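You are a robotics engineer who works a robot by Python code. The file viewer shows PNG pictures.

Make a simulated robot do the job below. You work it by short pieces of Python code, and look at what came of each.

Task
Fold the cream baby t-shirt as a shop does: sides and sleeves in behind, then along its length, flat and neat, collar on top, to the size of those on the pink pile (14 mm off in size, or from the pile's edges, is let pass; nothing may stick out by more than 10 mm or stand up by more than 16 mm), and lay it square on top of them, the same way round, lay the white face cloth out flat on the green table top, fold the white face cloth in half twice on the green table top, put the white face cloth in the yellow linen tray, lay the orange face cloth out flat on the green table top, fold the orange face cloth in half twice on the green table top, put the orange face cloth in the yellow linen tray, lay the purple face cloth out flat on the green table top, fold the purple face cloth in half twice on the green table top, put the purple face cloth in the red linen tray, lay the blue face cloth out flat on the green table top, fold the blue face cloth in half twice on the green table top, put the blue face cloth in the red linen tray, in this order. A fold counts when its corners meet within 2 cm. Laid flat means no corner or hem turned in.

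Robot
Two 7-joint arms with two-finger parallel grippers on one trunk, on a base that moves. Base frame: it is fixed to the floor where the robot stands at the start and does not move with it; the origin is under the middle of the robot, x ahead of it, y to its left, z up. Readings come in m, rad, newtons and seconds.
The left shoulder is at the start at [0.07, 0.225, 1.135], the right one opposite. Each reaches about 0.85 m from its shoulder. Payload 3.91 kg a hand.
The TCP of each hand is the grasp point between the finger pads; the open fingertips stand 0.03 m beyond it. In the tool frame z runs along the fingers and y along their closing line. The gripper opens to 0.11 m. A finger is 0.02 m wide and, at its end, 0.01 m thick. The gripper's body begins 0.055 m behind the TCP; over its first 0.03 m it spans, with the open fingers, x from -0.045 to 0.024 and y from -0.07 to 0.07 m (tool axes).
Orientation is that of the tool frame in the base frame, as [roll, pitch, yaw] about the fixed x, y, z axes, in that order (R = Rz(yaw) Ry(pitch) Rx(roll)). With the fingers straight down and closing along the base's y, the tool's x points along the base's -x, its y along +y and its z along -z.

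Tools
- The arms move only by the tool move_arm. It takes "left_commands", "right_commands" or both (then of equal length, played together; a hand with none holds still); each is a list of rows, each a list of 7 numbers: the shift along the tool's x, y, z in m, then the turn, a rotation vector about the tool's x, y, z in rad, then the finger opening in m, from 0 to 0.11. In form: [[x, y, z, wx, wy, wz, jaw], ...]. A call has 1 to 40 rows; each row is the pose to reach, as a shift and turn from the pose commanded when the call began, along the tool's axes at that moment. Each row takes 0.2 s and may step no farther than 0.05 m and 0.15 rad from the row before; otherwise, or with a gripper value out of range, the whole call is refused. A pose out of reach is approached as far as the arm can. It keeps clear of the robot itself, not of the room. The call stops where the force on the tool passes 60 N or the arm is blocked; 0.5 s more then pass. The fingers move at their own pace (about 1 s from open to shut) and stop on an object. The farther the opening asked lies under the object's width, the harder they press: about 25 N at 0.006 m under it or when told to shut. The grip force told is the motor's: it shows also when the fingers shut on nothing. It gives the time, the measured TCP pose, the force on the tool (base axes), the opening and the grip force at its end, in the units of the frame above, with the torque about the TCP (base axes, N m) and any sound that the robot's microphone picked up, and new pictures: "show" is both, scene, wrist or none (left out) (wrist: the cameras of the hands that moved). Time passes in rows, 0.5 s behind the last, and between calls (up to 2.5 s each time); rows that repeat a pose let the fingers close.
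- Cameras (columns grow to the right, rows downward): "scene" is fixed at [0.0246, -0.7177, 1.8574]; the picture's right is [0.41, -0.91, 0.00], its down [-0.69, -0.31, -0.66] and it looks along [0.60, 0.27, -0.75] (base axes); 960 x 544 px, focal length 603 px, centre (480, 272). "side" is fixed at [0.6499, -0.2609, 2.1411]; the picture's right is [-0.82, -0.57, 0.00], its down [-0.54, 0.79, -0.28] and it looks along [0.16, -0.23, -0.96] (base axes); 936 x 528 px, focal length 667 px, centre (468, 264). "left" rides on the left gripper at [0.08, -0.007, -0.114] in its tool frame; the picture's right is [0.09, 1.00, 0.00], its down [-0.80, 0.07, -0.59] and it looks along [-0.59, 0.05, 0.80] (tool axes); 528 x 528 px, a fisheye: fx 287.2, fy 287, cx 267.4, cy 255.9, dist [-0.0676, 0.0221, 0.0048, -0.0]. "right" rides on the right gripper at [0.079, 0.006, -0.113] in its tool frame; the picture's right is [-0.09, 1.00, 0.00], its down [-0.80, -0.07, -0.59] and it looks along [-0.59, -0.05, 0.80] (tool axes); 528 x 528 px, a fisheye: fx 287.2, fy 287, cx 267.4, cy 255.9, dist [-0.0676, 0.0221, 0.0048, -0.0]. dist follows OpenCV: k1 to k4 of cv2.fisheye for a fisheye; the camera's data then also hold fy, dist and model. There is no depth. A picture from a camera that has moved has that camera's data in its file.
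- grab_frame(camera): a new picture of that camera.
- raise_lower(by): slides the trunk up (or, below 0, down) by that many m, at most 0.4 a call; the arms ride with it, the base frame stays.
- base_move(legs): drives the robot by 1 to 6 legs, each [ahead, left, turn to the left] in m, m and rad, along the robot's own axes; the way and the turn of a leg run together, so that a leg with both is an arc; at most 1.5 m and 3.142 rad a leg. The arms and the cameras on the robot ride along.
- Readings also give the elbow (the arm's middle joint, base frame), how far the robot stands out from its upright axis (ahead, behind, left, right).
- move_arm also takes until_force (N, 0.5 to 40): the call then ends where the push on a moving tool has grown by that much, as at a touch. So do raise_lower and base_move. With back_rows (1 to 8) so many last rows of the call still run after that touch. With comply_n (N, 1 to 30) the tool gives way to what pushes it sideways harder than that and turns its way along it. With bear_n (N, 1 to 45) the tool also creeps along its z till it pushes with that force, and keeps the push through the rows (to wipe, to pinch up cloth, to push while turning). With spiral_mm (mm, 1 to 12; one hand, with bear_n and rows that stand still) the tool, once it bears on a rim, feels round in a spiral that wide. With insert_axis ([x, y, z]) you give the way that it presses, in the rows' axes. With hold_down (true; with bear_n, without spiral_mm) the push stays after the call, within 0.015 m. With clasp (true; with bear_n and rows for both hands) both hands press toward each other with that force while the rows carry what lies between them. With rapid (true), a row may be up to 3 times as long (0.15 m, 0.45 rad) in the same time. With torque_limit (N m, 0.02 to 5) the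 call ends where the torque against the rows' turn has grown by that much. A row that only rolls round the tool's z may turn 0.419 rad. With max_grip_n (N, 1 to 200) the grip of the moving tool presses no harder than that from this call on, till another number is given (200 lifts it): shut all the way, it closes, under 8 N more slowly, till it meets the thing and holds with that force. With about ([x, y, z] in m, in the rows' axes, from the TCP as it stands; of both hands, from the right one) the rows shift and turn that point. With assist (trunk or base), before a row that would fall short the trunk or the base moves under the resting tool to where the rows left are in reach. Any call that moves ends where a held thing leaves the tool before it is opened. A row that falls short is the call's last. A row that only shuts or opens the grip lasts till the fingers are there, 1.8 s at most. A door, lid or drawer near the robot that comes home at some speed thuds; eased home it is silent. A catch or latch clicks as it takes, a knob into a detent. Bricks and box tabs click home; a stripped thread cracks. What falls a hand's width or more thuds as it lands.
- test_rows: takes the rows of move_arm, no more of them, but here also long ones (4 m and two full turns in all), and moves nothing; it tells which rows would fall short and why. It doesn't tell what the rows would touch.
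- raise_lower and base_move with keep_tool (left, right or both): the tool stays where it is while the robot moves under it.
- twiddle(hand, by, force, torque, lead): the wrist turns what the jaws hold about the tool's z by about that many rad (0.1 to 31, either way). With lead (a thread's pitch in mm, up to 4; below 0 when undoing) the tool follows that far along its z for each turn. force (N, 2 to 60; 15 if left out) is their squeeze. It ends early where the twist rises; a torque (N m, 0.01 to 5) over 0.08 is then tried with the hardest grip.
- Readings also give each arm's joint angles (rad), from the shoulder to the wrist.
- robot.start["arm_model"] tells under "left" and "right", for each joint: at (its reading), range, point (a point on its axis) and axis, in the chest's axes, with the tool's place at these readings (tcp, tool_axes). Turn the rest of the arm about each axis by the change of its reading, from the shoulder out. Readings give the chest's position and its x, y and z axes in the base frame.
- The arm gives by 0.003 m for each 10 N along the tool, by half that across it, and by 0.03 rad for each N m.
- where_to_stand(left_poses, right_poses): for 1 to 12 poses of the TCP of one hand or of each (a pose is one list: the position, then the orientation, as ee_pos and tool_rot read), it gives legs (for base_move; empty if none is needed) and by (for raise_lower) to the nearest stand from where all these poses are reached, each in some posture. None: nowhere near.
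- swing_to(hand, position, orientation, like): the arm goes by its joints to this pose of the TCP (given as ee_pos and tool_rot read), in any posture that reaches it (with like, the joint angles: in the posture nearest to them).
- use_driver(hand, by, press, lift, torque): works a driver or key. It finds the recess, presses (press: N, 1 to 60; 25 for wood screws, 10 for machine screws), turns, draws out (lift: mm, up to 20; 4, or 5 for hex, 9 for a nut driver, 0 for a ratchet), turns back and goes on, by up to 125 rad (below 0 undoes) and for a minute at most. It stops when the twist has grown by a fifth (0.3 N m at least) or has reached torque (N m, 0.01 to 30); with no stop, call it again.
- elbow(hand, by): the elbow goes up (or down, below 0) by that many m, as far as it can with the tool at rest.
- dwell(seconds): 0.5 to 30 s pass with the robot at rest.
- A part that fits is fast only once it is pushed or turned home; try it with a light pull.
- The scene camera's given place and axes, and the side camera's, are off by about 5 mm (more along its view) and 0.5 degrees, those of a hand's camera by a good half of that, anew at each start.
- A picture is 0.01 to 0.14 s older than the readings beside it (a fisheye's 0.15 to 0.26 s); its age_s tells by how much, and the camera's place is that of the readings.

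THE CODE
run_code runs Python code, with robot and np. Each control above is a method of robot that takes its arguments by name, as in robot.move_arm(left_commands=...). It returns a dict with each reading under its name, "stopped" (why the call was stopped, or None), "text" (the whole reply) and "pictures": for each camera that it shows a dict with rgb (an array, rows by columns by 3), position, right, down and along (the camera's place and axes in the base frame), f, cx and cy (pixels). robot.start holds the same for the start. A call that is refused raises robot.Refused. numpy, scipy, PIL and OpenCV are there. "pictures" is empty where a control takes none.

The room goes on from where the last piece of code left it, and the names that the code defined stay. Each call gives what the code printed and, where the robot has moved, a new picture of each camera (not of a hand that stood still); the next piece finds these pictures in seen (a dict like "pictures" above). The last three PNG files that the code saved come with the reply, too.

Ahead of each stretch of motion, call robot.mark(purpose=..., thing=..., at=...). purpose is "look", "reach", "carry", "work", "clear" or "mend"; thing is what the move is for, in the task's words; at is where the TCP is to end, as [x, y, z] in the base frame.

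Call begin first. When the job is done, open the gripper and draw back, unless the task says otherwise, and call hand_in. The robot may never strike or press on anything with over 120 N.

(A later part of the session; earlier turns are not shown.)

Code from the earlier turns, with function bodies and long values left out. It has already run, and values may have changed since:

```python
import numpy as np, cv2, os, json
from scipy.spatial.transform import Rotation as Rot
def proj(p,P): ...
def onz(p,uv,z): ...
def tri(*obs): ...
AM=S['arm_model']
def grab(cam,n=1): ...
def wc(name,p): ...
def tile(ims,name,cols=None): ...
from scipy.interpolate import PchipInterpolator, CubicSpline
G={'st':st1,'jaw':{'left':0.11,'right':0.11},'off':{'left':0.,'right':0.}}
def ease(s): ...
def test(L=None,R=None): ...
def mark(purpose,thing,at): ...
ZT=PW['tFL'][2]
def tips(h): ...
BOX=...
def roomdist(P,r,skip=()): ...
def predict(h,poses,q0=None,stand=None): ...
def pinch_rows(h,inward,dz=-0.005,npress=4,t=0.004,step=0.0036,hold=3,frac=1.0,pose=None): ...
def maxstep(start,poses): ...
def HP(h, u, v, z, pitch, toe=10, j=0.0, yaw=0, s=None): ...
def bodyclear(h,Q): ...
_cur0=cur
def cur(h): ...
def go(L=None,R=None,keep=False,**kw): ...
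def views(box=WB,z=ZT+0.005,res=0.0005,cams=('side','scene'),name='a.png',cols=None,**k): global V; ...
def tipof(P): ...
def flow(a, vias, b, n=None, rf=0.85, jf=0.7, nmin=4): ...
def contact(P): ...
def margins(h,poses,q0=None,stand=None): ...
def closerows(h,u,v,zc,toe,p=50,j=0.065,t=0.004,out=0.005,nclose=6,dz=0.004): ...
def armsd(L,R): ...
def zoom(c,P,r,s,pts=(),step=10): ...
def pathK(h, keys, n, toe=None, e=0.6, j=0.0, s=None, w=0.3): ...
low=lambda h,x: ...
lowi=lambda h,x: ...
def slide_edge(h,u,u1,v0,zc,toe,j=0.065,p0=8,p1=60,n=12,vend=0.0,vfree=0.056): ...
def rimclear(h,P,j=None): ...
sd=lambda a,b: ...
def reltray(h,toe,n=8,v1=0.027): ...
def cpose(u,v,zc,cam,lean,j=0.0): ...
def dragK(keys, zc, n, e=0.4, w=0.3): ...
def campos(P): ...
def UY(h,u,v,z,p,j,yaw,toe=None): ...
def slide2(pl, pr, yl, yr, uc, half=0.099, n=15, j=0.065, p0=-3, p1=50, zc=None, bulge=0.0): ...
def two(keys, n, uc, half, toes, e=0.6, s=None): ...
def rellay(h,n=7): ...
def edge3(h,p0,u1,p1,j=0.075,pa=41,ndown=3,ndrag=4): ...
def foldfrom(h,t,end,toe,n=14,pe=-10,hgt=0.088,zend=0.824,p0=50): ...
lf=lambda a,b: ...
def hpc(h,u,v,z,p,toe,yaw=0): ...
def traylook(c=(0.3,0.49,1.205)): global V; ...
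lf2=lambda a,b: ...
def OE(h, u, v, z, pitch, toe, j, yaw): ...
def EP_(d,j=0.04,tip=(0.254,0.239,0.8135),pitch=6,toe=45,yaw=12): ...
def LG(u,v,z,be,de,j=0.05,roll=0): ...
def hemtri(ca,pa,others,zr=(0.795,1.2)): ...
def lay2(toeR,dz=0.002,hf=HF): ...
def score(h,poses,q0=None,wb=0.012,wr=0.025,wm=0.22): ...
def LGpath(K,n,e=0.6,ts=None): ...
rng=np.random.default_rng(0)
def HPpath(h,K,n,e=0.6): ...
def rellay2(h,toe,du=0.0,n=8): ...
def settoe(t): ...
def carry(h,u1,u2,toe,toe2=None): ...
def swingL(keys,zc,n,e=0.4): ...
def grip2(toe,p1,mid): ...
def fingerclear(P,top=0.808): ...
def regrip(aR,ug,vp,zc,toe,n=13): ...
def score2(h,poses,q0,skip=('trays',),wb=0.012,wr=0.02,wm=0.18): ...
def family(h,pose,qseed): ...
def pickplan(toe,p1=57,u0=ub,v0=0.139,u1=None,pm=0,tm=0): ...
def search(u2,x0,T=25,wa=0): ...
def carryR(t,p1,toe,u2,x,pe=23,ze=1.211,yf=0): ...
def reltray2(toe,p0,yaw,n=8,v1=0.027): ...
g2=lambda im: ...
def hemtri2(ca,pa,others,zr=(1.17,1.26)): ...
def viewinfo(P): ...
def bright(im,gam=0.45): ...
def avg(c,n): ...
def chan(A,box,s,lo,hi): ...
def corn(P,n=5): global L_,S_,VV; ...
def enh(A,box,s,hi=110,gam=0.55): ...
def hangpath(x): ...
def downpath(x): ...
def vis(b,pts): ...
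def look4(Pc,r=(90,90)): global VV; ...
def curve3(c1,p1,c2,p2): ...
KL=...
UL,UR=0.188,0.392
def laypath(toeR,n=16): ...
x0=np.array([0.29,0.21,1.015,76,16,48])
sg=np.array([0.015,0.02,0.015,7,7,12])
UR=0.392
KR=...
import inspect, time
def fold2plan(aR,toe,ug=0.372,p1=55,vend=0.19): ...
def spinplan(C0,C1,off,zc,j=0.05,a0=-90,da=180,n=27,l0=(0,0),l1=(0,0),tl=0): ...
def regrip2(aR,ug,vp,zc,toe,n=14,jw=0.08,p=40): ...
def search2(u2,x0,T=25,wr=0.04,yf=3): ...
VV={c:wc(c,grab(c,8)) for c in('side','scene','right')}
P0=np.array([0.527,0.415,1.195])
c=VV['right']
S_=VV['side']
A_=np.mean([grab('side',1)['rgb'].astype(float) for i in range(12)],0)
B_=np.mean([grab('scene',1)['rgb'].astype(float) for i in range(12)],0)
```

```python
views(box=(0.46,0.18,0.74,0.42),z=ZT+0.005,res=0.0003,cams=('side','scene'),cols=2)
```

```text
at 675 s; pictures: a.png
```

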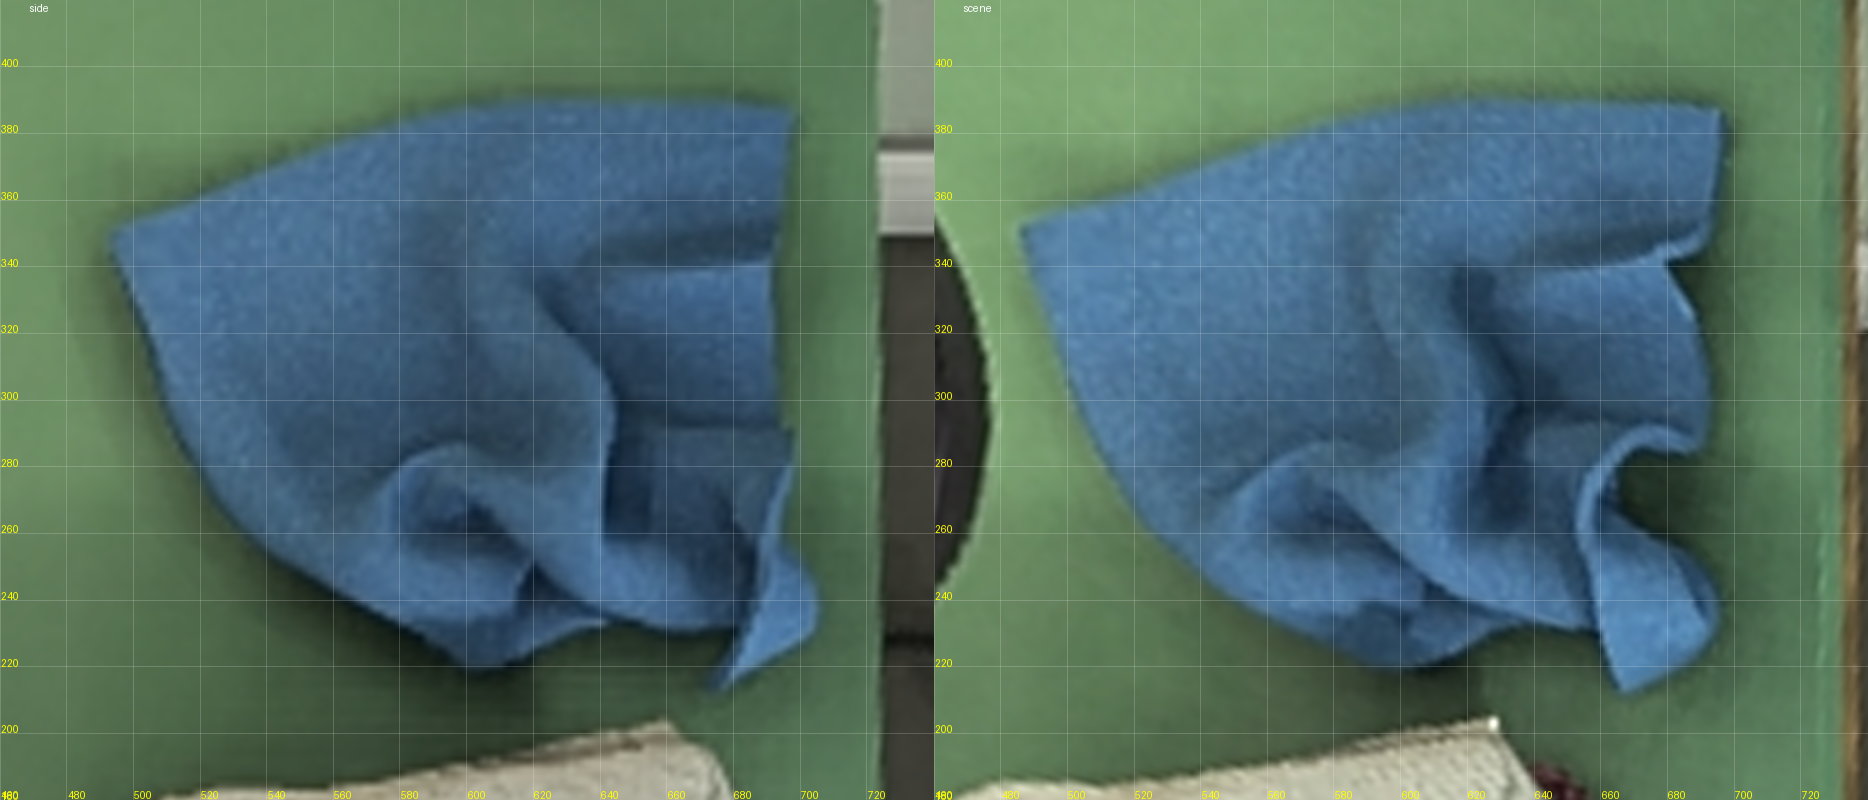

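```python
VV={c:wc(c,grab(c,6)) for c in('side','scene','left','right')}
P0=np.array([0.59,0.30,0.81])
print(proj(VV['left'],P0),proj(VV['right'],P0))
tile([bright(zoom(VV[c],P0,r_,s_,step=20),0.7) for c,r_,s_ in(('side',64,7),('scene',64,7),('left',112,4),('right',112,4))],'b.png',2)
```

```text
[266.1734 330.8305] [458.6202  -1.1112]
at 675 s; pictures: b.png
```

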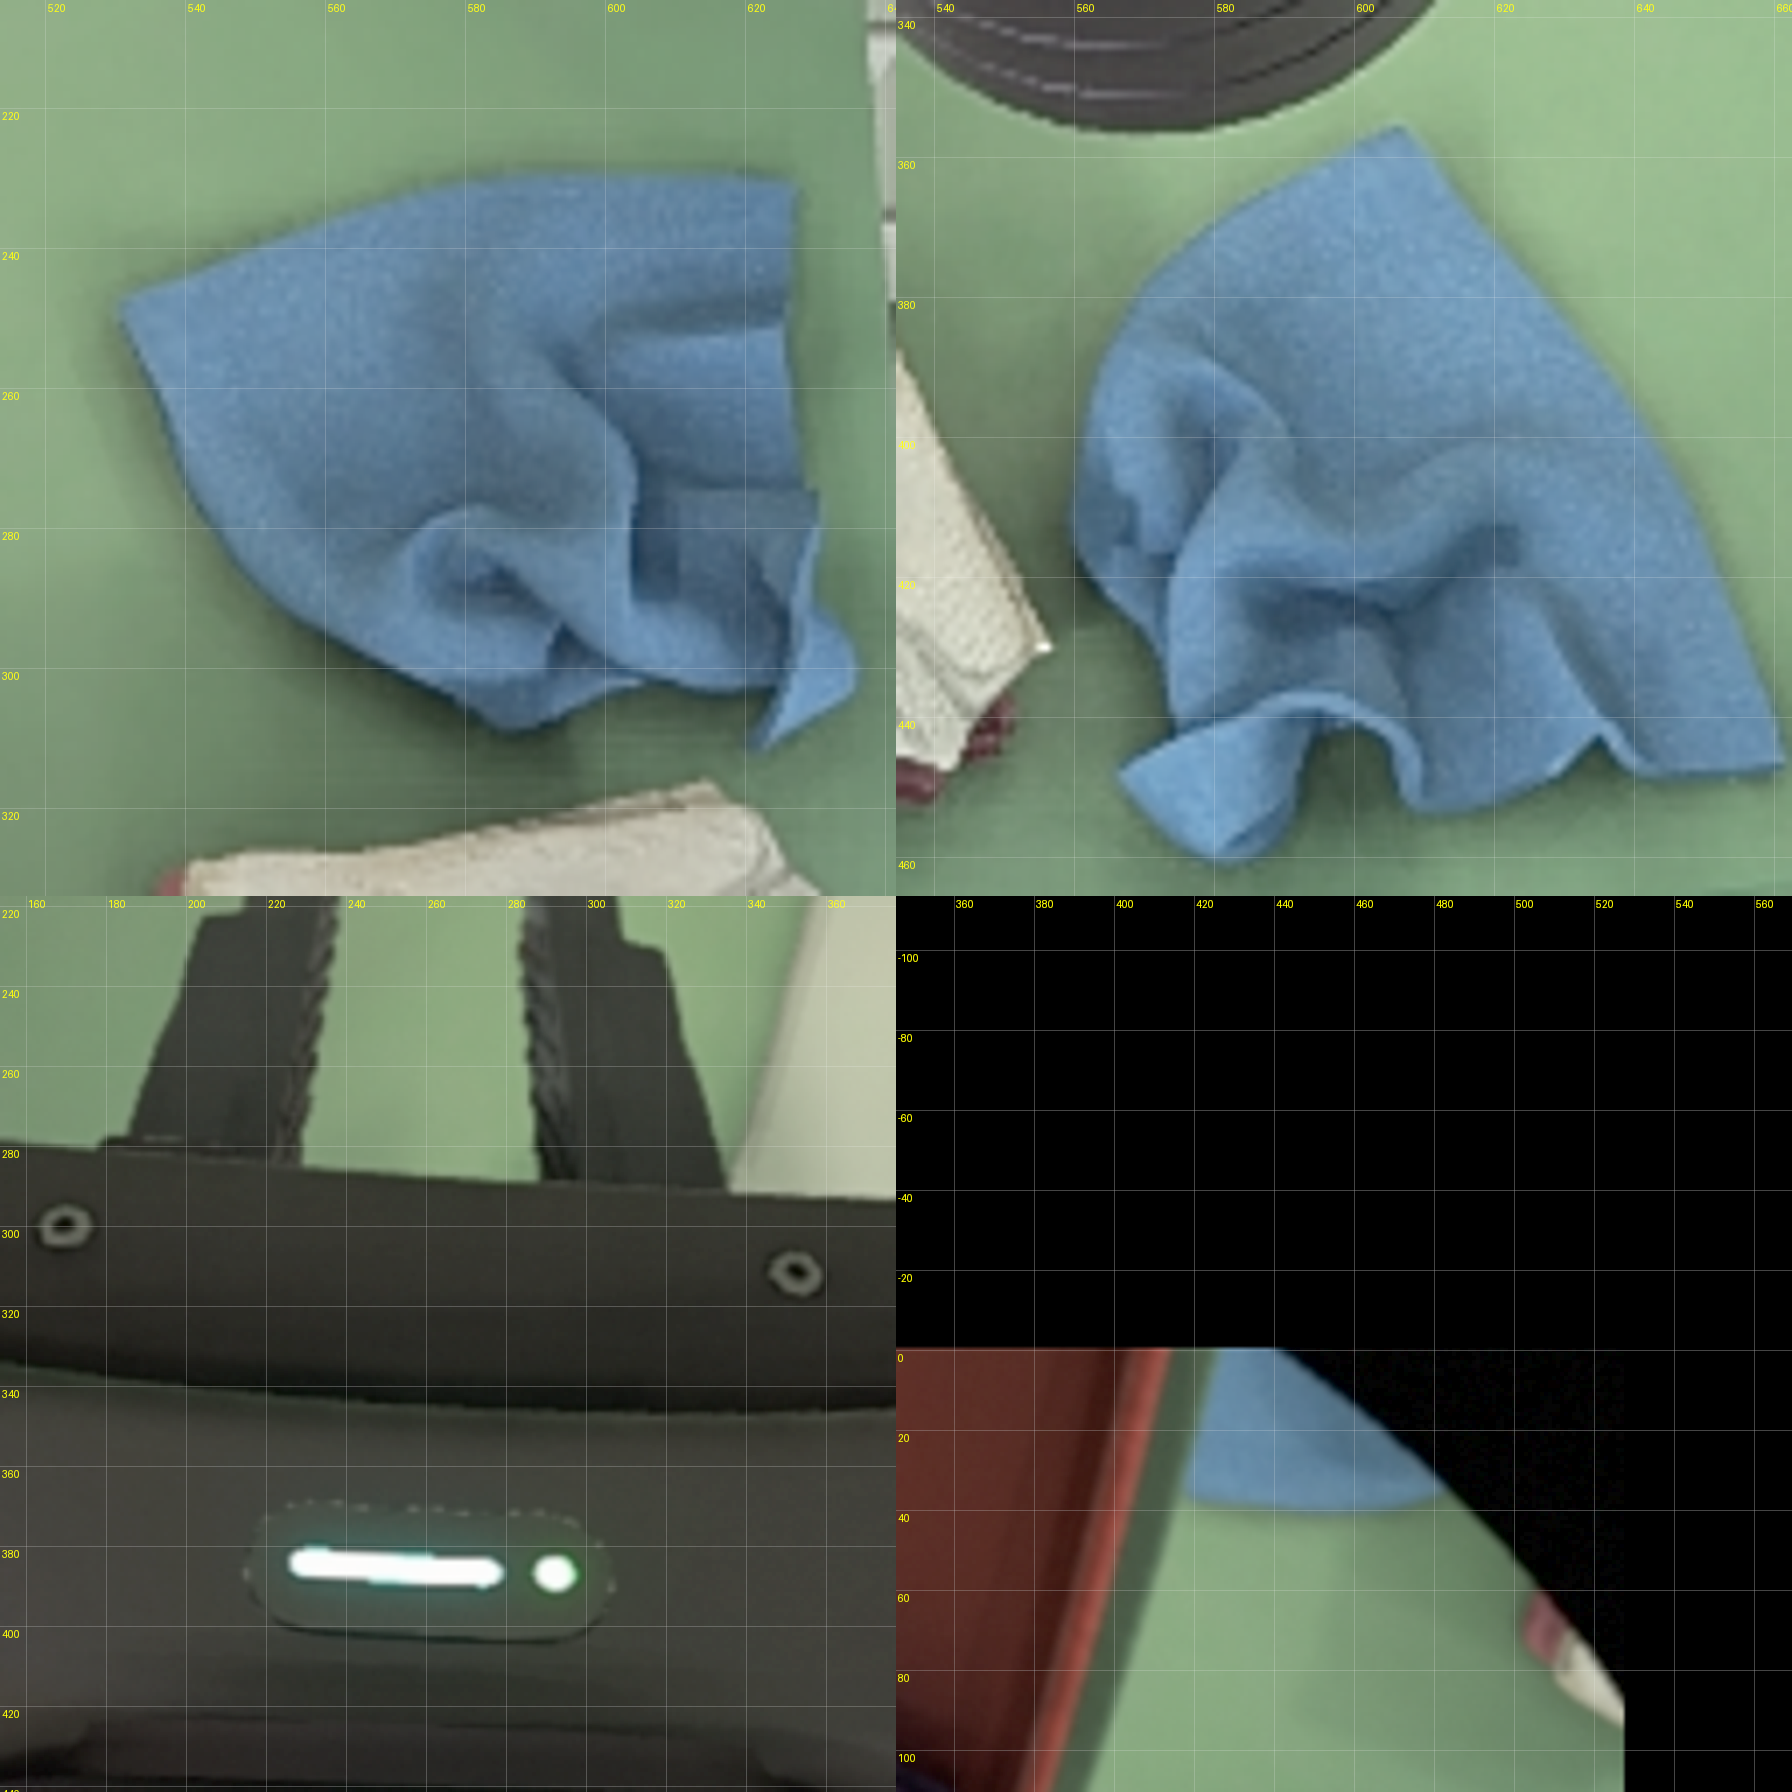

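```python
print(BOX)
q0=np.array(G['st']['right_joint angles'])
def bluepick(toe,yaw,p0=33,p1=46,uB=0.675,vB=0.364,uE=0.724):
    zc=0.8007+0.01*np.sin(np.radians(abs(toe)))
    Dn=[UY('right',uB,vB,zc+dz,p0,0.09,yaw,toe) for dz in(0.03,0.016,0.006,0)]
    Dg=[UY('right',uB+(uE-uB)*s,vB,zc,p0+(p1-p0)*s,0.09-0.03*s,yaw,toe) for s in(0.1,0.27,0.48,0.69,0.88,1)]
    return Dn,Dg
for yaw in(90,80):
  for toe_ in(-30,-20,-10,0):
    Dn,Dg=bluepick(toe_,yaw)
    AP=flow(cur('right'),[(0.50,0.34,1.30),(0.52,0.27,1.2),(0.58,0.27,1.03),(0.65,0.33,0.89)],Dn[0],rf=0.9)
    print(yaw,toe_,len(AP),margins('right',AP+Dn+Dg))
```

```text
{'shelf': ([-0.005, 0.377, 1.155], [0.725, 0.606, 1.181]), 'trays': ([0.04, 0.39, 1.18], [0.7, 0.57, 1.25]), 'handle': ([-0.03, -0.23, 1.005], [0.043, -0.1, 1.035]), 'fan': ([0.97, 0.0, 0.7], [1.4, 0.4, 1.5]), 'pile': ([0.495, 0.025, 0.78], [0.69, 0.195, 0.872])}
90 -30 22 mar 0.10@31 j3 body 0.062@31 err 0.002 trays 0.038 fan 0.007 q [ 0.61  0.59 -1.4   0.13  0.02  0.99 -1.06]
90 -20 22 mar 0.01@29 j3 body 0.059@29 err 0.025 trays 0.038 fan 0.007 q [ 0.67  0.56 -1.66  0.07  0.09  1.13 -0.86]
90 -10 22 mar 0.09@26 j3 body 0.059@25 err 0.049 shelf 0.045 trays 0.038 fan 0.008 q [ 0.73  0.59 -1.86  0.12  0.16  1.22 -0.7 ]
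90 0 22 mar 0.09@21 j3 body 0.058@24 err 0.071 shelf 0.028 trays 0.038 fan 0.012 q [ 0.79  0.58 -2.03  0.12  0.12  1.32 -0.67]
80 -30 22 mar 0.17@4 j4 body 0.072@31 err 0.000 trays 0.038 fan 0.007 q [ 0.59  0.78 -1.71  0.54  0.46  0.59 -0.55]
80 -20 22 mar 0.18@4 j4 body 0.066@31 err 0.000 trays 0.038 fan 0.007 q [ 0.63  0.65 -1.6   0.25  0.17  0.91 -0.73]
80 -10 22 mar 0.08@29 j3 body 0.062@29 err 0.026 trays 0.038 fan 0.007 q [ 0.68  0.59 -1.77  0.12  0.2   1.11 -0.61]
80 0 22 mar 0.09@28 j3 body 0.059@25 err 0.052 shelf 0.041 trays 0.038 fan 0.010 q [ 0.77  0.58 -1.84  0.12 -0.11  1.24 -0.81]
at 675 s; pictures: none, as the robot has not moved
```

```python
def descK(x,b):
    K=[(*tipof(cur('right')),26,28,3),(x[0],0.36,1.30,x[1],x[2],x[3]),(x[4],x[5],1.19,x[6],x[7],x[8]),(x[9],x[10],1.03,x[11],x[12],x[13]),b]
    return K
for yaw in(75,68,60):
  for toe_ in(-25,-18,-10):
    Dn,Dg=bluepick(toe_,yaw,p0=33,p1=44)
    print(yaw,toe_,margins('right',Dn+Dg,np.array([0.7,0.8,-1.6,0.9,0.2,0.4,-0.4])),np.round(Dn[-1][0]+Dn[-1][1]@np.array([0,0.045,0.03]),3),np.round(Dg[-1][0]+Dg[-1][1]@np.array([0,0.03,0.03]),3))
```

```text
75 -25 mar 0.64@9 j3 body 0.075@9 err 0.000  q [ 0.63  0.86 -1.72  0.68  0.33  0.52 -0.6 ] [0.748 0.344 0.756] [0.766 0.353 0.763]
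75 -18 mar 0.49@9 j3 body 0.072@9 err 0.000  q [ 0.67  0.79 -1.71  0.52  0.21  0.72 -0.62] [0.748 0.344 0.755] [0.766 0.353 0.762]
75 -10 mar 0.09@9 j3 body 0.062@9 err 0.004 fan 0.044 q [ 0.7   0.59 -1.68  0.12 -0.    1.02 -0.75] [0.748 0.344 0.753] [0.766 0.353 0.761]
68 -25 mar 0.77@2 j2 body 0.078@9 err 0.000  q [ 0.62  0.91 -1.71  0.82  0.34  0.35 -0.55] [0.745 0.336 0.756] [0.764 0.348 0.763]
68 -18 mar 0.67@9 j3 body 0.076@9 err 0.000  q [ 0.66  0.87 -1.72  0.71  0.24  0.53 -0.55] [0.745 0.336 0.755] [0.764 0.348 0.762]
68 -10 mar 0.45@9 j3 body 0.071@9 err 0.000  q [ 0.69  0.77 -1.71  0.48  0.12  0.77 -0.58] [0.745 0.336 0.753] [0.764 0.348 0.761]
60 -25 mar 0.81@3 j2 body 0.079@9 err 0.000 pile 0.040 q [ 0.61  0.95 -1.71  0.95  0.35  0.16 -0.5 ] [0.74  0.326 0.756] [0.761 0.342 0.763]
60 -18 mar 0.79@3 j2 body 0.078@9 err 0.000  q [ 0.65  0.93 -1.7   0.86  0.26  0.34 -0.49] [0.74  0.326 0.755] [0.761 0.342 0.762]
60 -10 mar 0.67@9 j3 body 0.076@9 err 0.000  q [ 0.68  0.87 -1.7   0.71  0.16  0.56 -0.5 ] [0.74  0.326 0.753] [0.761 0.342 0.761]
at 675 s; pictures: none, as the robot has not moved
```

```python
print(KL,KR,UL,UR)
for toe_ in(-10,-16,-22):
    P=hpc('right',0.667,0.364,0.802,0,toe_,90)
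    print(toe_,margins('right',[P]*6,np.array([0.7,0.8,-1.6,0.9,0.2,0.4,-0.4])))
    family('right',P,np.array([0.7,0.8,-1.6,0.9,0.2,0.4,-0.4]))
```

```text
[(0.29, 1.063, 30), (0.299, 1.041, 30), (0.277, 1.027, 30), (0.23, 1.005, 30), (0.172, 0.955, 32), (0.103, 0.885, 38), (0.057, 0.839, 42), (0.029, 0.812, 45)] [(np.float64(0.29), np.float64(1.026), 30), (np.float64(0.3000818843977775), np.float64(1.010018884362408), 30), (np.float64(0.2818621489746741), np.float64(0.9994253829156581), 30), (np.float64(0.24048898461564555), np.float64(0.9790388520721298), 30), (np.float64(0.18923852130911842), np.float64(0.9329356988990117), 32), (np.float64(0.1250643011009882), np.float64(0.8677614786908816), 38), (np.float64(0.08388833178243683), np.float64(0.8281364087909385), 42), (np.float64(0.059), 0.8145, 45)] 0.188 0.392
-10 mar 0.42@2 j2 body 0.063@2 err 0.001 shelf 0.040 q [ 1.23  0.6  -2.15  0.87 -0.64  0.11 -0.88]
    [ 1.34  0.52 -2.48  0.92 -0.47  0.22 -0.63] elb [0.71 0.13 1.31] mar 0.09 body 0.060 {'shelf': 0.045}
    [ 1.23  0.6  -2.15  0.87 -0.64  0.11 -0.88] elb [0.73 0.12 1.29] mar 0.42 body 0.063 {'shelf': 0.038}
    [ 1.09  0.64 -1.8   0.82 -0.78 -0.03 -1.1 ] elb [0.74 0.11 1.26] mar 0.69 body 0.065 {'shelf': 0.033}
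    [ 0.95  0.64 -1.45  0.78 -0.87 -0.2  -1.32] elb [0.75 0.09 1.24] mar 0.60 body 0.065 {'shelf': 0.032}
    [ 0.81  0.62 -1.09  0.76 -0.92 -0.39 -1.53] elb [0.75 0.08 1.21] mar 0.55 body 0.065 {'shelf': 0.036}
    [ 0.68  0.58 -0.74  0.76 -0.92 -0.59 -1.75] elb [0.74 0.06 1.19] mar 0.55 body 0.063 {'shelf': 0.048}
    [ 0.56  0.5  -0.42  0.79 -0.87 -0.79 -1.99] elb [0.73 0.04 1.17] mar 0.60 body 0.060 {}
    [ 0.46  0.4  -0.14  0.84 -0.74 -0.97 -2.27] elb [0.71 0.02 1.14] mar 0.73 body 0.056 {}
    [ 0.4   0.29  0.07  0.91 -0.53 -1.1  -2.59] elb [0.69 0.   1.13] mar 0.41 body 0.050 {}
    [ 0.37  0.18  0.2   0.95 -0.25 -1.17 -2.93] elb [ 0.66 -0.01  1.12] mar 0.07 body 0.044 {}
-16 mar 0.47@0 j2 body 0.068@1 err 0.000  q [ 1.21  0.68 -2.1   1.01 -0.56 -0.05 -0.89]
    [ 1.37  0.57 -2.52  1.05 -0.37  0.06 -0.59] elb [0.73 0.13 1.32] mar 0.04 body 0.063 {}
    [ 1.25  0.66 -2.19  1.02 -0.53 -0.02 -0.84] elb [0.75 0.12 1.29] mar 0.38 body 0.067 {'shelf': 0.058}
    [ 1.09  0.72 -1.83  0.99 -0.65 -0.14 -1.06] elb [0.77 0.1  1.27] mar 0.73 body 0.069 {'shelf': 0.055}
    [ 0.91  0.74 -1.48  0.97 -0.73 -0.27 -1.27] elb [0.78 0.08 1.24] mar 0.73 body 0.070 {'shelf': 0.055}
    [ 0.74  0.72 -1.12  0.95 -0.79 -0.42 -1.48] elb [0.78 0.06 1.21] mar 0.68 body 0.069 {'shelf': 0.06}
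    [ 0.58  0.66 -0.77  0.94 -0.8  -0.58 -1.71] elb [0.77 0.04 1.18] mar 0.67 body 0.067 {}
    [ 0.45  0.56 -0.44  0.96 -0.76 -0.75 -1.96] elb [0.75 0.01 1.16] mar 0.70 body 0.063 {}
    [ 0.35  0.43 -0.16  0.99 -0.65 -0.91 -2.26] elb [ 0.73 -0.01  1.13] mar 0.74 body 0.057 {}
    [ 0.3   0.29  0.05  1.03 -0.47 -1.02 -2.59] elb [ 0.7  -0.02  1.11] mar 0.41 body 0.050 {}
    [ 0.28  0.16  0.2   1.06 -0.22 -1.09 -2.95] elb [ 0.66 -0.03  1.1 ] mar 0.06 body 0.043 {}
-22 mar 0.50@0 j2 body 0.071@1 err 0.000  q [ 1.18  0.75 -2.07  1.12 -0.46 -0.19 -0.92]
    [ 1.37  0.62 -2.49  1.14 -0.31 -0.1  -0.63] elb [0.74 0.13 1.32] mar 0.07 body 0.066 {}
    [ 1.26  0.71 -2.24  1.13 -0.4  -0.15 -0.81] elb [0.76 0.11 1.3 ] mar 0.33 body 0.069 {}
    [ 1.09  0.78 -1.89  1.11 -0.51 -0.24 -1.03] elb [0.78 0.09 1.27] mar 0.68 body 0.072 {}
    [ 0.89  0.81 -1.53  1.1  -0.58 -0.33 -1.24] elb [0.79 0.07 1.24] mar 0.89 body 0.073 {}
    [ 0.69  0.79 -1.16  1.08 -0.63 -0.44 -1.46] elb [0.8  0.04 1.21] mar 0.84 body 0.073 {}
    [ 0.51  0.72 -0.81  1.08 -0.65 -0.57 -1.69] elb [0.79 0.02 1.18] mar 0.82 body 0.070 {}
    [ 0.36  0.61 -0.48  1.09 -0.63 -0.7  -1.95] elb [ 0.77 -0.01  1.15] mar 0.84 body 0.066 {}
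    [ 0.26  0.47 -0.2   1.1  -0.54 -0.83 -2.26] elb [ 0.74 -0.03  1.13] mar 0.74 body 0.059 {}
    [ 0.21  0.31  0.03  1.13 -0.39 -0.93 -2.6 ] elb [ 0.71 -0.05  1.11] mar 0.40 body 0.051 {}
    [ 0.2   0.15  0.2   1.15 -0.19 -0.99 -2.96] elb [ 0.66 -0.06  1.1 ] mar 0.04 body 0.042 {}
at 675 s; pictures: none, as the robot has not moved
```

```python
t0=tipof(cur('right'));q0=np.array(G['st']['right_joint angles']);st=cur('right')
toeB=-14;uP,vP=0.668,0.365
def downB(x,n=27):
    K=[(*t0,26,28,3),(x[0],0.355,1.29,x[1],x[2],x[3]),(x[4],x[5],1.19,x[6],x[7],x[8]),(x[9],x[10],1.0,x[11],x[12],x[13]),(uP-0.008,vP-0.012,0.865,2,toeB+1,86),(uP,vP,0.826,0,toeB,90)]
    P=pathK('right',K,n,e=0.55)
    return [(p,R,0.031+(0.042-0.031)*min(1,(i+1)/8)) for i,(p,R,j) in enumerate(P)]
def opt(fn,x0,sg,q0,st,T=30,wf=0.035,ws=0.025,wl=2.0,h='right',extra=None):
    best=None;t_=time.time();m=AM[h]
    for it in range(1500):
        x=x0.copy() if it==0 else (best[1] if it>40 else x0)+sg*rng.normal(size=len(x0))*(rng.choice([0.15,0.4]) if it>40 else 1)
        PP_=fn(x);Q,P,r,e=predict(h,PP_,q0);d=roomdist(P,r);T_=np.array([tipof(p) for p in PP_])
        sc=30*max(0,0.17-np.minimum(Q-m['lo'],m['hi']-Q).min())+200*max(0,0.012-bodyclear(h,Q).min())+200*max(0,wf-d['fan'].min())+200*max(0,ws-min(d['shelf'].min(),d['trays'].min(),d['pile'].min()))+500*e+0.15*np.abs(np.diff(np.vstack([q0,Q]),axis=0)).sum()+5*max(0,maxstep(st,PP_)-1)+wl*np.linalg.norm(np.diff(T_,axis=0),axis=1).sum()+0.01*(((x-x0)/sg)**2).sum()
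        if extra:sc+=extra(PP_,x)
        if best is None or sc<best[0]:best=(sc,x.copy(),PP_)
        if time.time()-t_>T:break
    print(it,round(best[0],2),list(np.round(best[1],3)),margins(h,best[2],q0),maxstep(st,best[2]));return best
bD=opt(downB,np.array([0.48,36,22,12,0.47,0.28,34,12,28,0.56,0.29,16,0,58.]),np.array([0.02,6,6,8,0.03,0.02,8,8,10,0.03,0.02,6,8,10]),q0,st,T=45)
print(np.round([tipof(P) for P in bD[2][::2]],3))
```

```text
884 2.11 [np.float64(0.486), np.float64(32.942), np.float64(20.737), np.float64(17.43), np.float64(0.495), np.float64(0.312), np.float64(25.15), np.float64(16.567), np.float64(28.778), np.float64(0.568), np.float64(0.29), np.float64(16.11), np.float64(1.149), np.float64(47.583)] mar 0.22@5 j4 body 0.071@26 err 0.000 shelf 0.026 trays 0.034 q [ 1.22  0.75 -1.99  1.09 -0.67 -0.09 -0.95] 0.741279496461791
[[0.491 0.416 1.289]
 [0.488 0.386 1.29 ]
 [0.486 0.356 1.29 ]
 [0.488 0.331 1.26 ]
 [0.495 0.312 1.194]
 [0.508 0.302 1.135]
 [0.533 0.295 1.073]
 [0.56  0.29  1.016]
 [0.585 0.294 0.973]
 [0.612 0.309 0.941]
 [0.636 0.328 0.912]
 [0.653 0.345 0.883]
 [0.663 0.357 0.854]
 [0.668 0.365 0.826]]
at 675 s; pictures: none, as the robot has not moved
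```

```python
DB=downB(bD[1],24)
print(margins('right',DB),maxstep(st,DB),test(None,DB))
mark('reach','blue face cloth',(uP,vP,0.835))
r=go(None,DB)
views(box=(0.46,0.18,0.74,0.42),z=ZT+0.003,res=0.0004,cams=('side','scene','right'),cols=3)
```

```text
mar 0.22@4 j4 body 0.071@23 err 0.000 shelf 0.026 trays 0.035 q [ 1.22  0.75 -1.99  1.09 -0.67 -0.09 -0.95] 0.8296203198860833 every row is in reach
  > right joints allow a turn about the tool's z of: [6.283, -2.443]
  > stops so far: 1
L tcp [0.153  0.0675 1.0135] cam 180 lean [  0.6 -42.1] jaw 0.0260 gf 0.1 F [-2.4 -1.  -4. ] q [-0.67 -0.11  0.14  2.36 -0.44 -0.94 -1.51] elb [ 0.26 -0.4   1.13]
R tcp [0.6679 0.359  0.8548] cam 90 lean [  0.3 -14.1] jaw 0.0426 gf 0.1 F [ 1.7 -0.7  2.3] q [ 1.23  0.76 -2.    1.11 -0.67 -0.09 -0.94] elb [0.78 0.1  1.3 ]
at 680 s; pictures: scene, right, side
```

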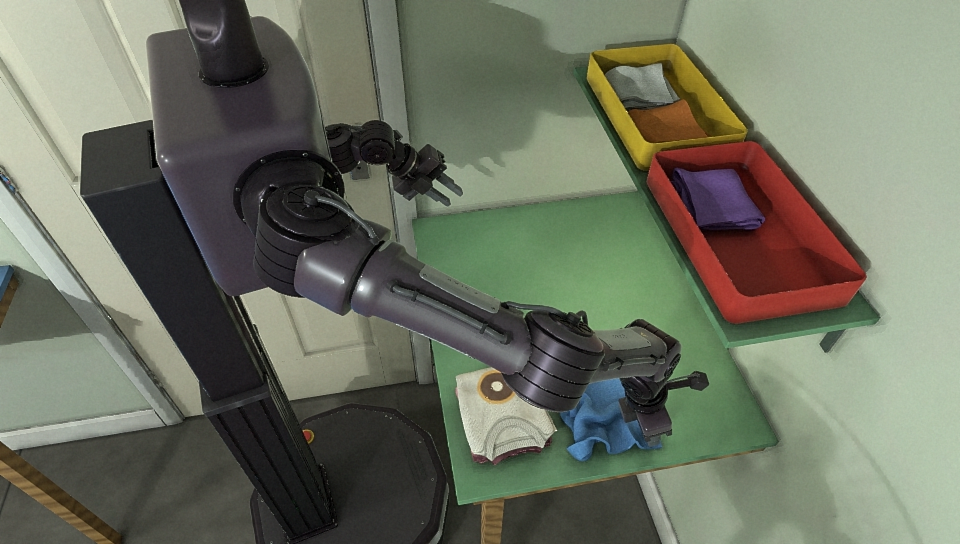

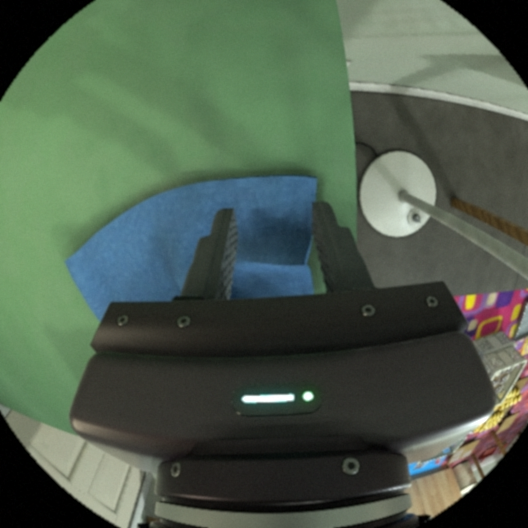

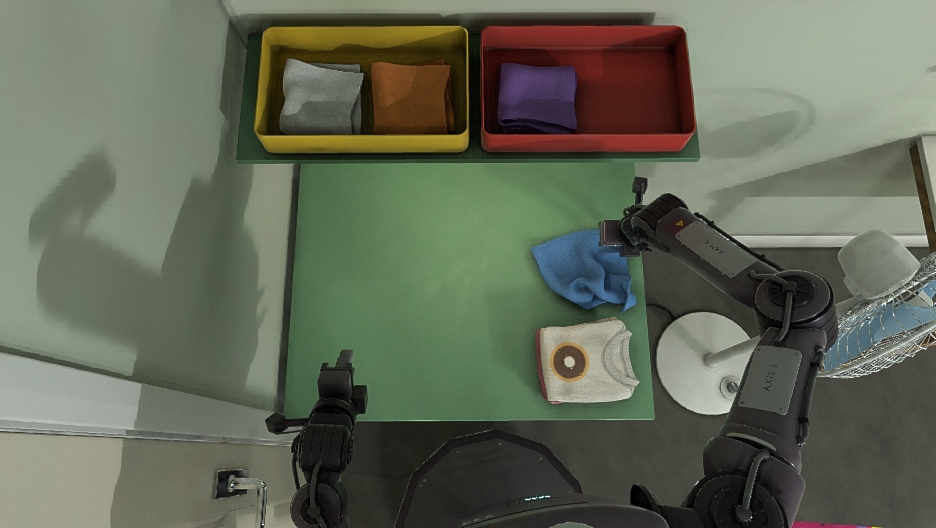

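```python
views(box=(0.62,0.31,0.74,0.41),z=ZT+0.003,res=0.00015,cams=('scene','right'),cols=2)
print(tips('right'))
```

```text
[[0.6379 0.3664 0.8259]
 [0.6464 0.3664 0.8258]
 [0.689  0.3663 0.8256]
 [0.6975 0.3663 0.8255]]
at 680 s; pictures: a.png
```

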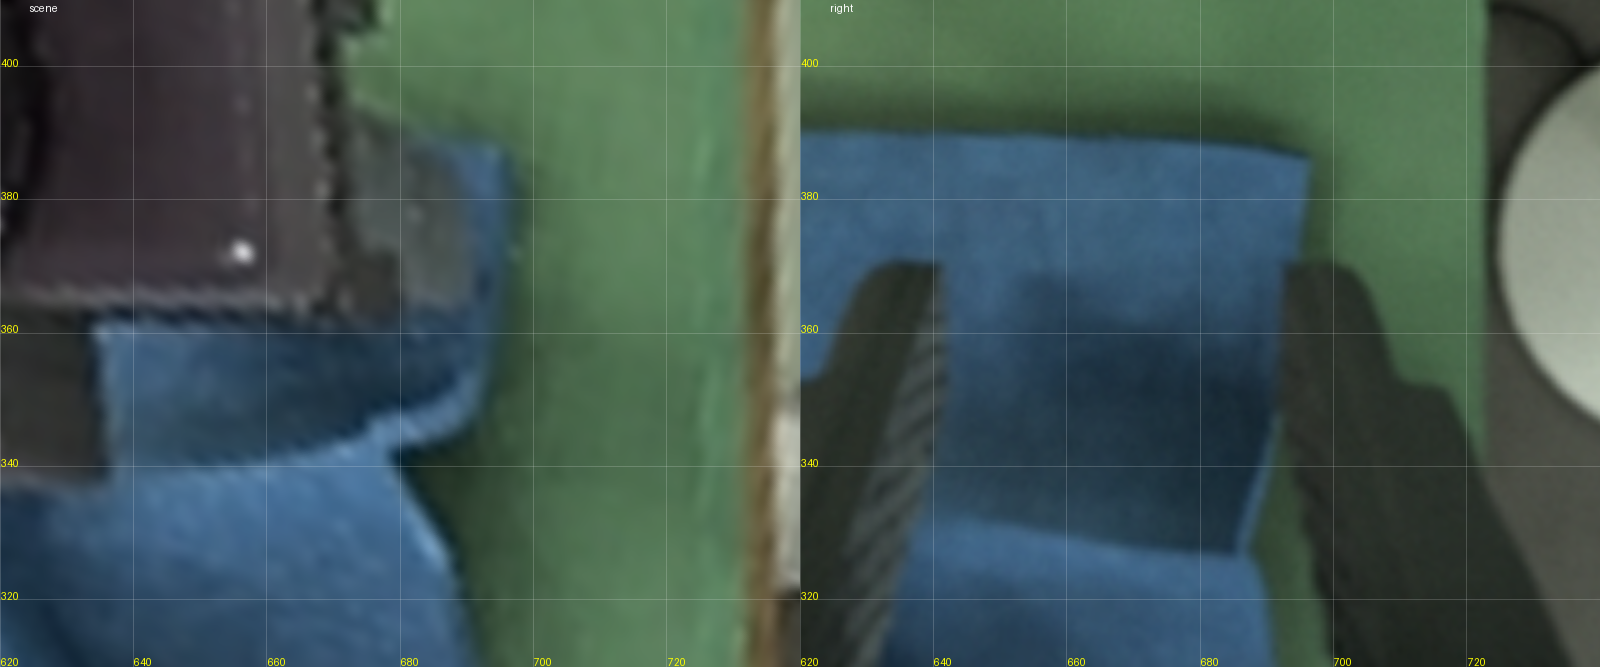

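```python
uP,vP=0.663,0.369
PD=[HP('right',uP,vP,z,0,toeB,0.042,90) for z in (0.817,0.809,0.8045,0.8022,0.8022)]
PD=[(p,R,G['jaw']['right']) for p,R,j in PD]
r=go(None,PD,keep=True)
print(tipof(_cur0('right')))
```

```text
> right joints allow a turn about the tool's z of: [6.283, -2.443]
  > stops so far: 1
L tcp [0.1526 0.0669 1.0135] cam 180 lean [  0.6 -42.2] jaw 0.0260 gf 0.0 F [-2.6 -1.  -3.4] q [-0.67 -0.11  0.14  2.36 -0.44 -0.94 -1.51] elb [ 0.26 -0.4   1.13]
R tcp [0.6629 0.3629 0.8342] cam 90 lean [ -0.  -14.1] jaw 0.0414 gf 0.1 F [1.7 0.5 8.8] q [ 1.18  0.7  -2.    1.01 -0.64 -0.07 -0.94] elb [0.76 0.11 1.28]
[0.6629 0.3702 0.8051]
at 682 s; pictures: scene, right, side
```

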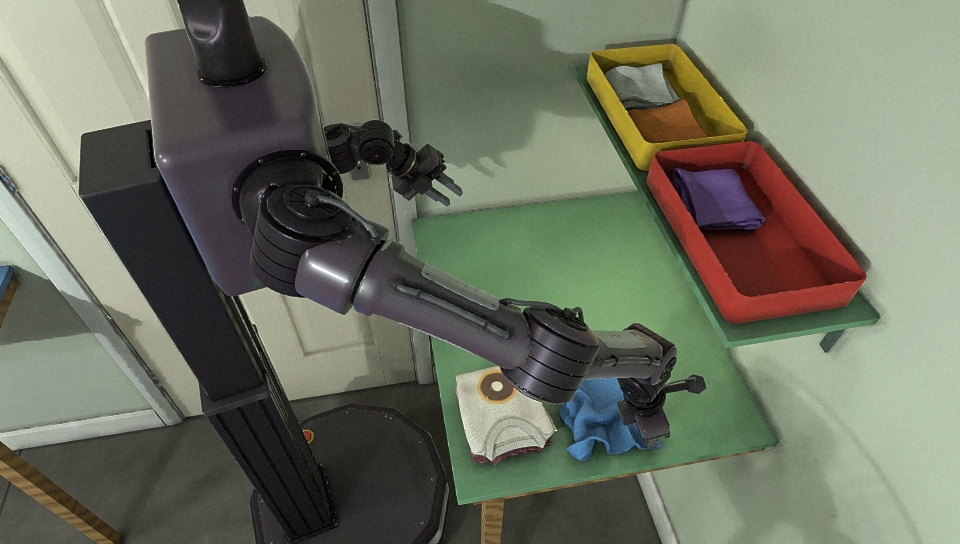

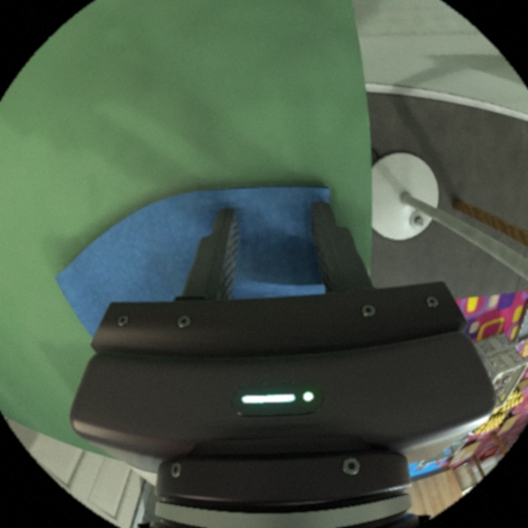

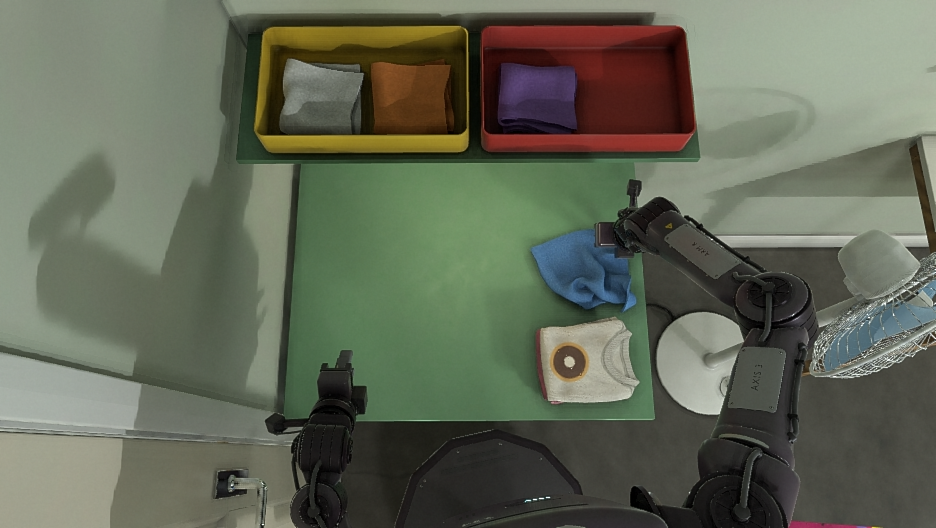

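```python
PC=pinch_rows('right',(-1,0),dz=0,npress=0,t=0.006,hold=2,frac=0.7)
print(len(PC),[round(P[2],4) for P in PC])
r=go(None,PC,keep=True)
VV={c:wc(c,grab(c,3)) for c in('side','scene','right')}
tile([bright(zoom(VV['right'],tipof(cur('right')),100,4,step=20),0.6)],'b.png',1)
```

```text
12 [0.0384, 0.0348, 0.0312, 0.0276, 0.024, 0.0204, 0.0168, 0.0132, 0.0096, 0, 0, 0]
  > right joints allow a turn about the tool's z of: [6.283, -2.443]
  > stops so far: 1
L tcp [0.1529 0.0671 1.0136] cam 180 lean [  0.6 -42.2] jaw 0.0260 gf 0.0 F [-2.4 -0.8 -3.9] q [-0.66 -0.11  0.14  2.36 -0.44 -0.94 -1.51] elb [ 0.26 -0.4   1.13]
R tcp [0.6511 0.3629 0.8343] cam 90 lean [ -0.4 -14.2] jaw 0.0047 gf 15.9 F [6.8 1.4 8. ] q [ 1.18  0.67 -1.99  1.01 -0.65 -0.09 -0.93] elb [0.76 0.11 1.28]
at 685 s; pictures: scene, right, side, b.png
```

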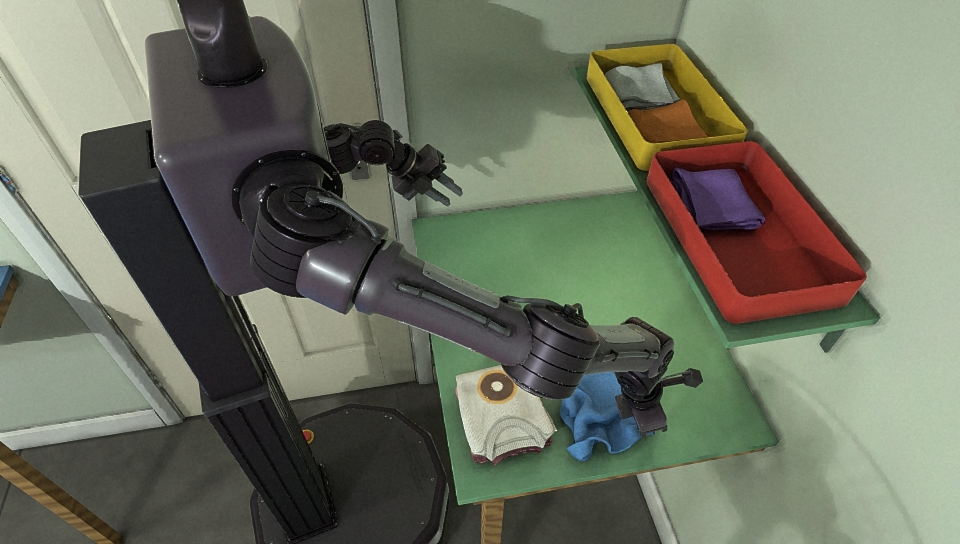

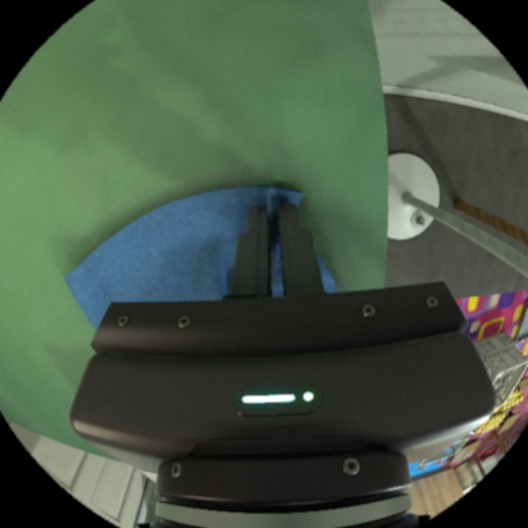

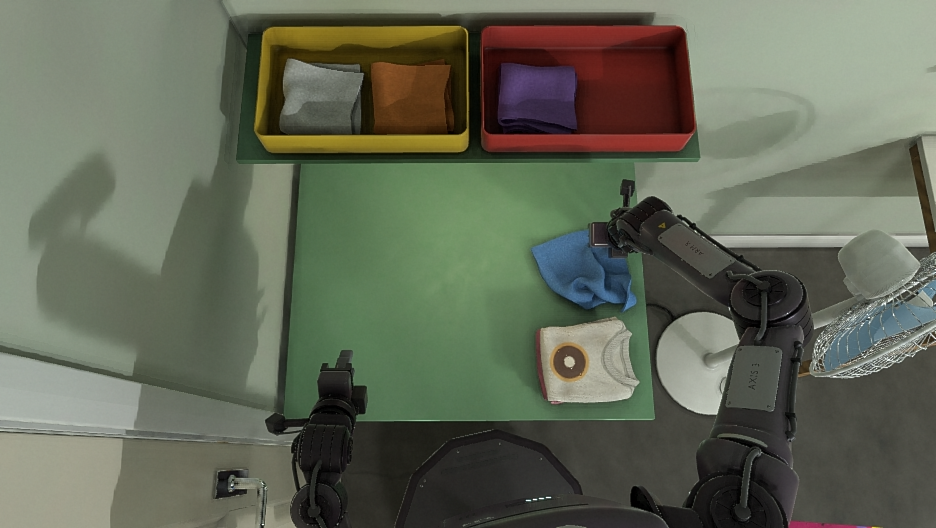

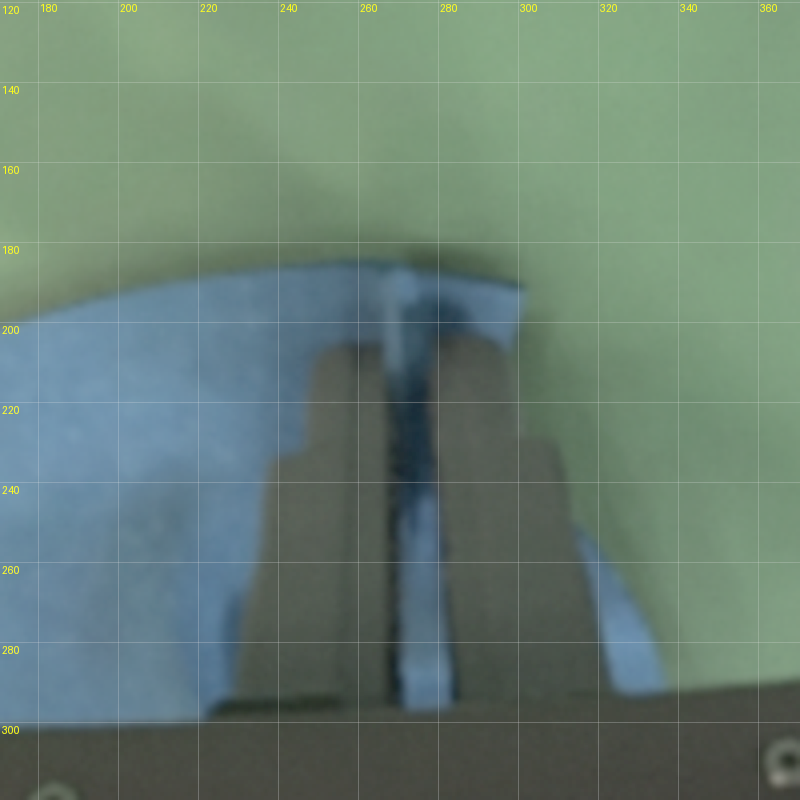

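```python
st=_cur0('right');t0=tipof(st);q0=np.array(G['st']['right_joint angles'])
def liftB(x,n=22):
    K=[(*t0,0,toeB,90),(t0[0]-0.012,0.355,0.87,x[0],x[1],x[2]),(0.56,0.325,0.99,x[3],x[4],x[5]),(0.46,0.285,1.09,x[6],x[7],x[8]),(0.405,0.235,1.155,x[9],x[10],x[11])]
    return pathK('right',K,n,e=0.65)
bL=opt(liftB,np.array([6,-16,90,20,-18,90,33,-15,90,42,-10,90.]),np.array([4,5,6,6,7,8,6,7,8,5,7,8.]),q0,st,T=25,extra=lambda P,x:0.002*(x[11]-90)**2)
LB=bL[2]
LK=flow(cur('left'),[],LG(0.262,0.122,1.029,49,19,0.04,59),n=22,rf=1.0)
print(margins('left',LK),maxstep(cur('left'),LK),armsd(LK,LB).min())
```

```text
682 1.56 [np.float64(7.804), np.float64(-17.049), np.float64(86.957), np.float64(23.31), np.float64(-24.845), np.float64(77.408), np.float64(34.828), np.float64(-20.762), np.float64(86.616), np.float64(41.621), np.float64(-18.647), np.float64(90.54)] mar 0.32@21 j3 body 0.068@0 err 0.000 shelf 0.025 trays 0.048 fan 0.043 q [ 1.54  1.14 -1.6   2.19 -0.75 -0.14 -0.27] 0.6031970502810192
mar 0.16@0 j3 body 0.001@3 err 0.000 wall 0.048 handle 0.030 q [-0.39 -0.03  0.32  2.05 -1.27 -0.27 -0.9 ] 0.30532318359502614 0.206
at 685 s; pictures: none, as the robot has not moved
```

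```python
sl=cur('left');ql0=np.array(G['st']['left_joint angles'])
def leftK(x,n=22):
    b=LG(*x[:5],0.04,x[5]);rv=Rot.from_matrix(b[1]@sl[1].T).as_rotvec();K=np.array([tipof(sl),x[6:9],tipof(b)]);o=[]
    for i in range(1,n+1):
        t_=i/n;s=0.6*ease(t_)+0.4*t_;p=PchipInterpolator([0,0.5,1],K)(s);R=Rot.from_rotvec(rv*s**x[9]).as_matrix()@sl[1];o.append((p-R[:,2]*0.03,R,0.026+0.014*min(1,2*t_)))
    return o
def exl(P,x):
    Q,PP_,r,e=predict('left',P,ql0);d=roomdist(PP_,r)
    return 200*max(0,0.03-d['wall'].min())+200*max(0,0.03-d['handle'].min())+0.3*(((x[:6]-x0[:6])/sg[:6])**2).sum()*0.1
x0=np.array([0.262,0.122,1.029,49,19,59,0.2,0.115,1.01,1.0]);sg=np.array([0.01,0.01,0.01,4,4,5,0.015,0.02,0.015,0.2])
bK=opt(leftK,x0,sg,ql0,sl,T=25,h='left',extra=exl)
```

```text
317 1.56 [np.float64(0.26), np.float64(0.125), np.float64(1.032), np.float64(54.457), np.float64(20.582), np.float64(61.814), np.float64(0.196), np.float64(0.083), np.float64(0.951), np.float64(1.493)] mar 0.17@0 j3 body 0.010@5 err 0.000 handle 0.040 q [-0.47 -0.01  0.26  2.13 -1.11 -0.31 -0.93] 0.34844198828693634
at 685 s; pictures: none, as the robot has not moved
```

```python
for ex in (1.3,1.7,2.2):
  for via in ((0.206,0.107,1.010),(0.195,0.108,0.995),(0.19,0.115,1.0)):
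    x=np.array([0.26,0.125,1.029,53,20,61,*via,ex]);LK=leftK(x);print(ex,via,margins('left',LK))
```

```text
1.3 (0.206, 0.107, 1.01) mar 0.16@1 j3 body -0.003@7 err 0.000 handle 0.036 q [-0.43 -0.08  0.32  2.09 -1.22 -0.33 -0.95]
1.3 (0.195, 0.108, 0.995) mar 0.16@0 j3 body 0.000@6 err 0.000 handle 0.036 q [-0.43 -0.08  0.32  2.09 -1.22 -0.33 -0.95]
1.3 (0.19, 0.115, 1.0) mar 0.16@0 j3 body -0.001@6 err 0.000 handle 0.036 q [-0.42 -0.1   0.33  2.09 -1.24 -0.34 -0.96]
1.7 (0.206, 0.107, 1.01) mar 0.15@4 j3 body -0.007@9 err 0.000 handle 0.036 q [-0.43 -0.08  0.32  2.09 -1.22 -0.33 -0.95]
1.7 (0.195, 0.108, 0.995) mar 0.16@0 j3 body -0.002@9 err 0.000 handle 0.036 q [-0.43 -0.08  0.32  2.09 -1.22 -0.33 -0.95]
1.7 (0.19, 0.115, 1.0) mar 0.16@0 j3 body -0.004@9 err 0.000 handle 0.036 q [-0.42 -0.1   0.34  2.09 -1.24 -0.34 -0.96]
2.2 (0.206, 0.107, 1.01) mar 0.15@6 j3 body -0.011@12 err 0.000 handle 0.036 q [-0.43 -0.09  0.33  2.09 -1.23 -0.33 -0.96]
2.2 (0.195, 0.108, 0.995) mar 0.16@0 j3 body -0.005@11 err 0.000 handle 0.036 q [-0.43 -0.08  0.32  2.09 -1.22 -0.33 -0.95]
2.2 (0.19, 0.115, 1.0) mar 0.16@0 j3 body -0.009@11 err 0.000 handle 0.035 q [-0.42 -0.11  0.34  2.09 -1.24 -0.34 -0.96]
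at 685 s; pictures: none, as the robot has not moved
```

```python
LB=liftB(bL[1],19);print(margins('right',LB),maxstep(st,LB))
mark('work','blue face cloth',tuple(LB[-1][0]))
r=go(None,LB)
look4(np.array([0.39,0.235,0.97]))
```

```text
mar 0.32@18 j3 body 0.069@0 err 0.000 shelf 0.025 trays 0.048 fan 0.043 q [ 1.54  1.14 -1.6   2.19 -0.75 -0.14 -0.27] 0.6957527368879133
  > right joints allow a turn about the tool's z of: [3.316, -2.793]
  > stops so far: 1
L tcp [0.1526 0.0673 1.0134] cam 180 lean [  0.6 -42.1] jaw 0.0260 gf 0.1 F [-2.9 -0.5 -3.7] q [-0.66 -0.11  0.14  2.36 -0.44 -0.94 -1.5 ] elb [ 0.26 -0.4   1.13]
R tcp [0.4223 0.225  1.1744] cam 78 lean [ 38.9 -18.4] jaw 0.0044 gf 15.4 F [ 2.  -0.6 -0.7] q [ 1.56  1.13 -1.61  2.21 -0.75 -0.16 -0.25] elb [0.86 0.05 1.38]
at 690 s; pictures: scene, right, side, c.png
```

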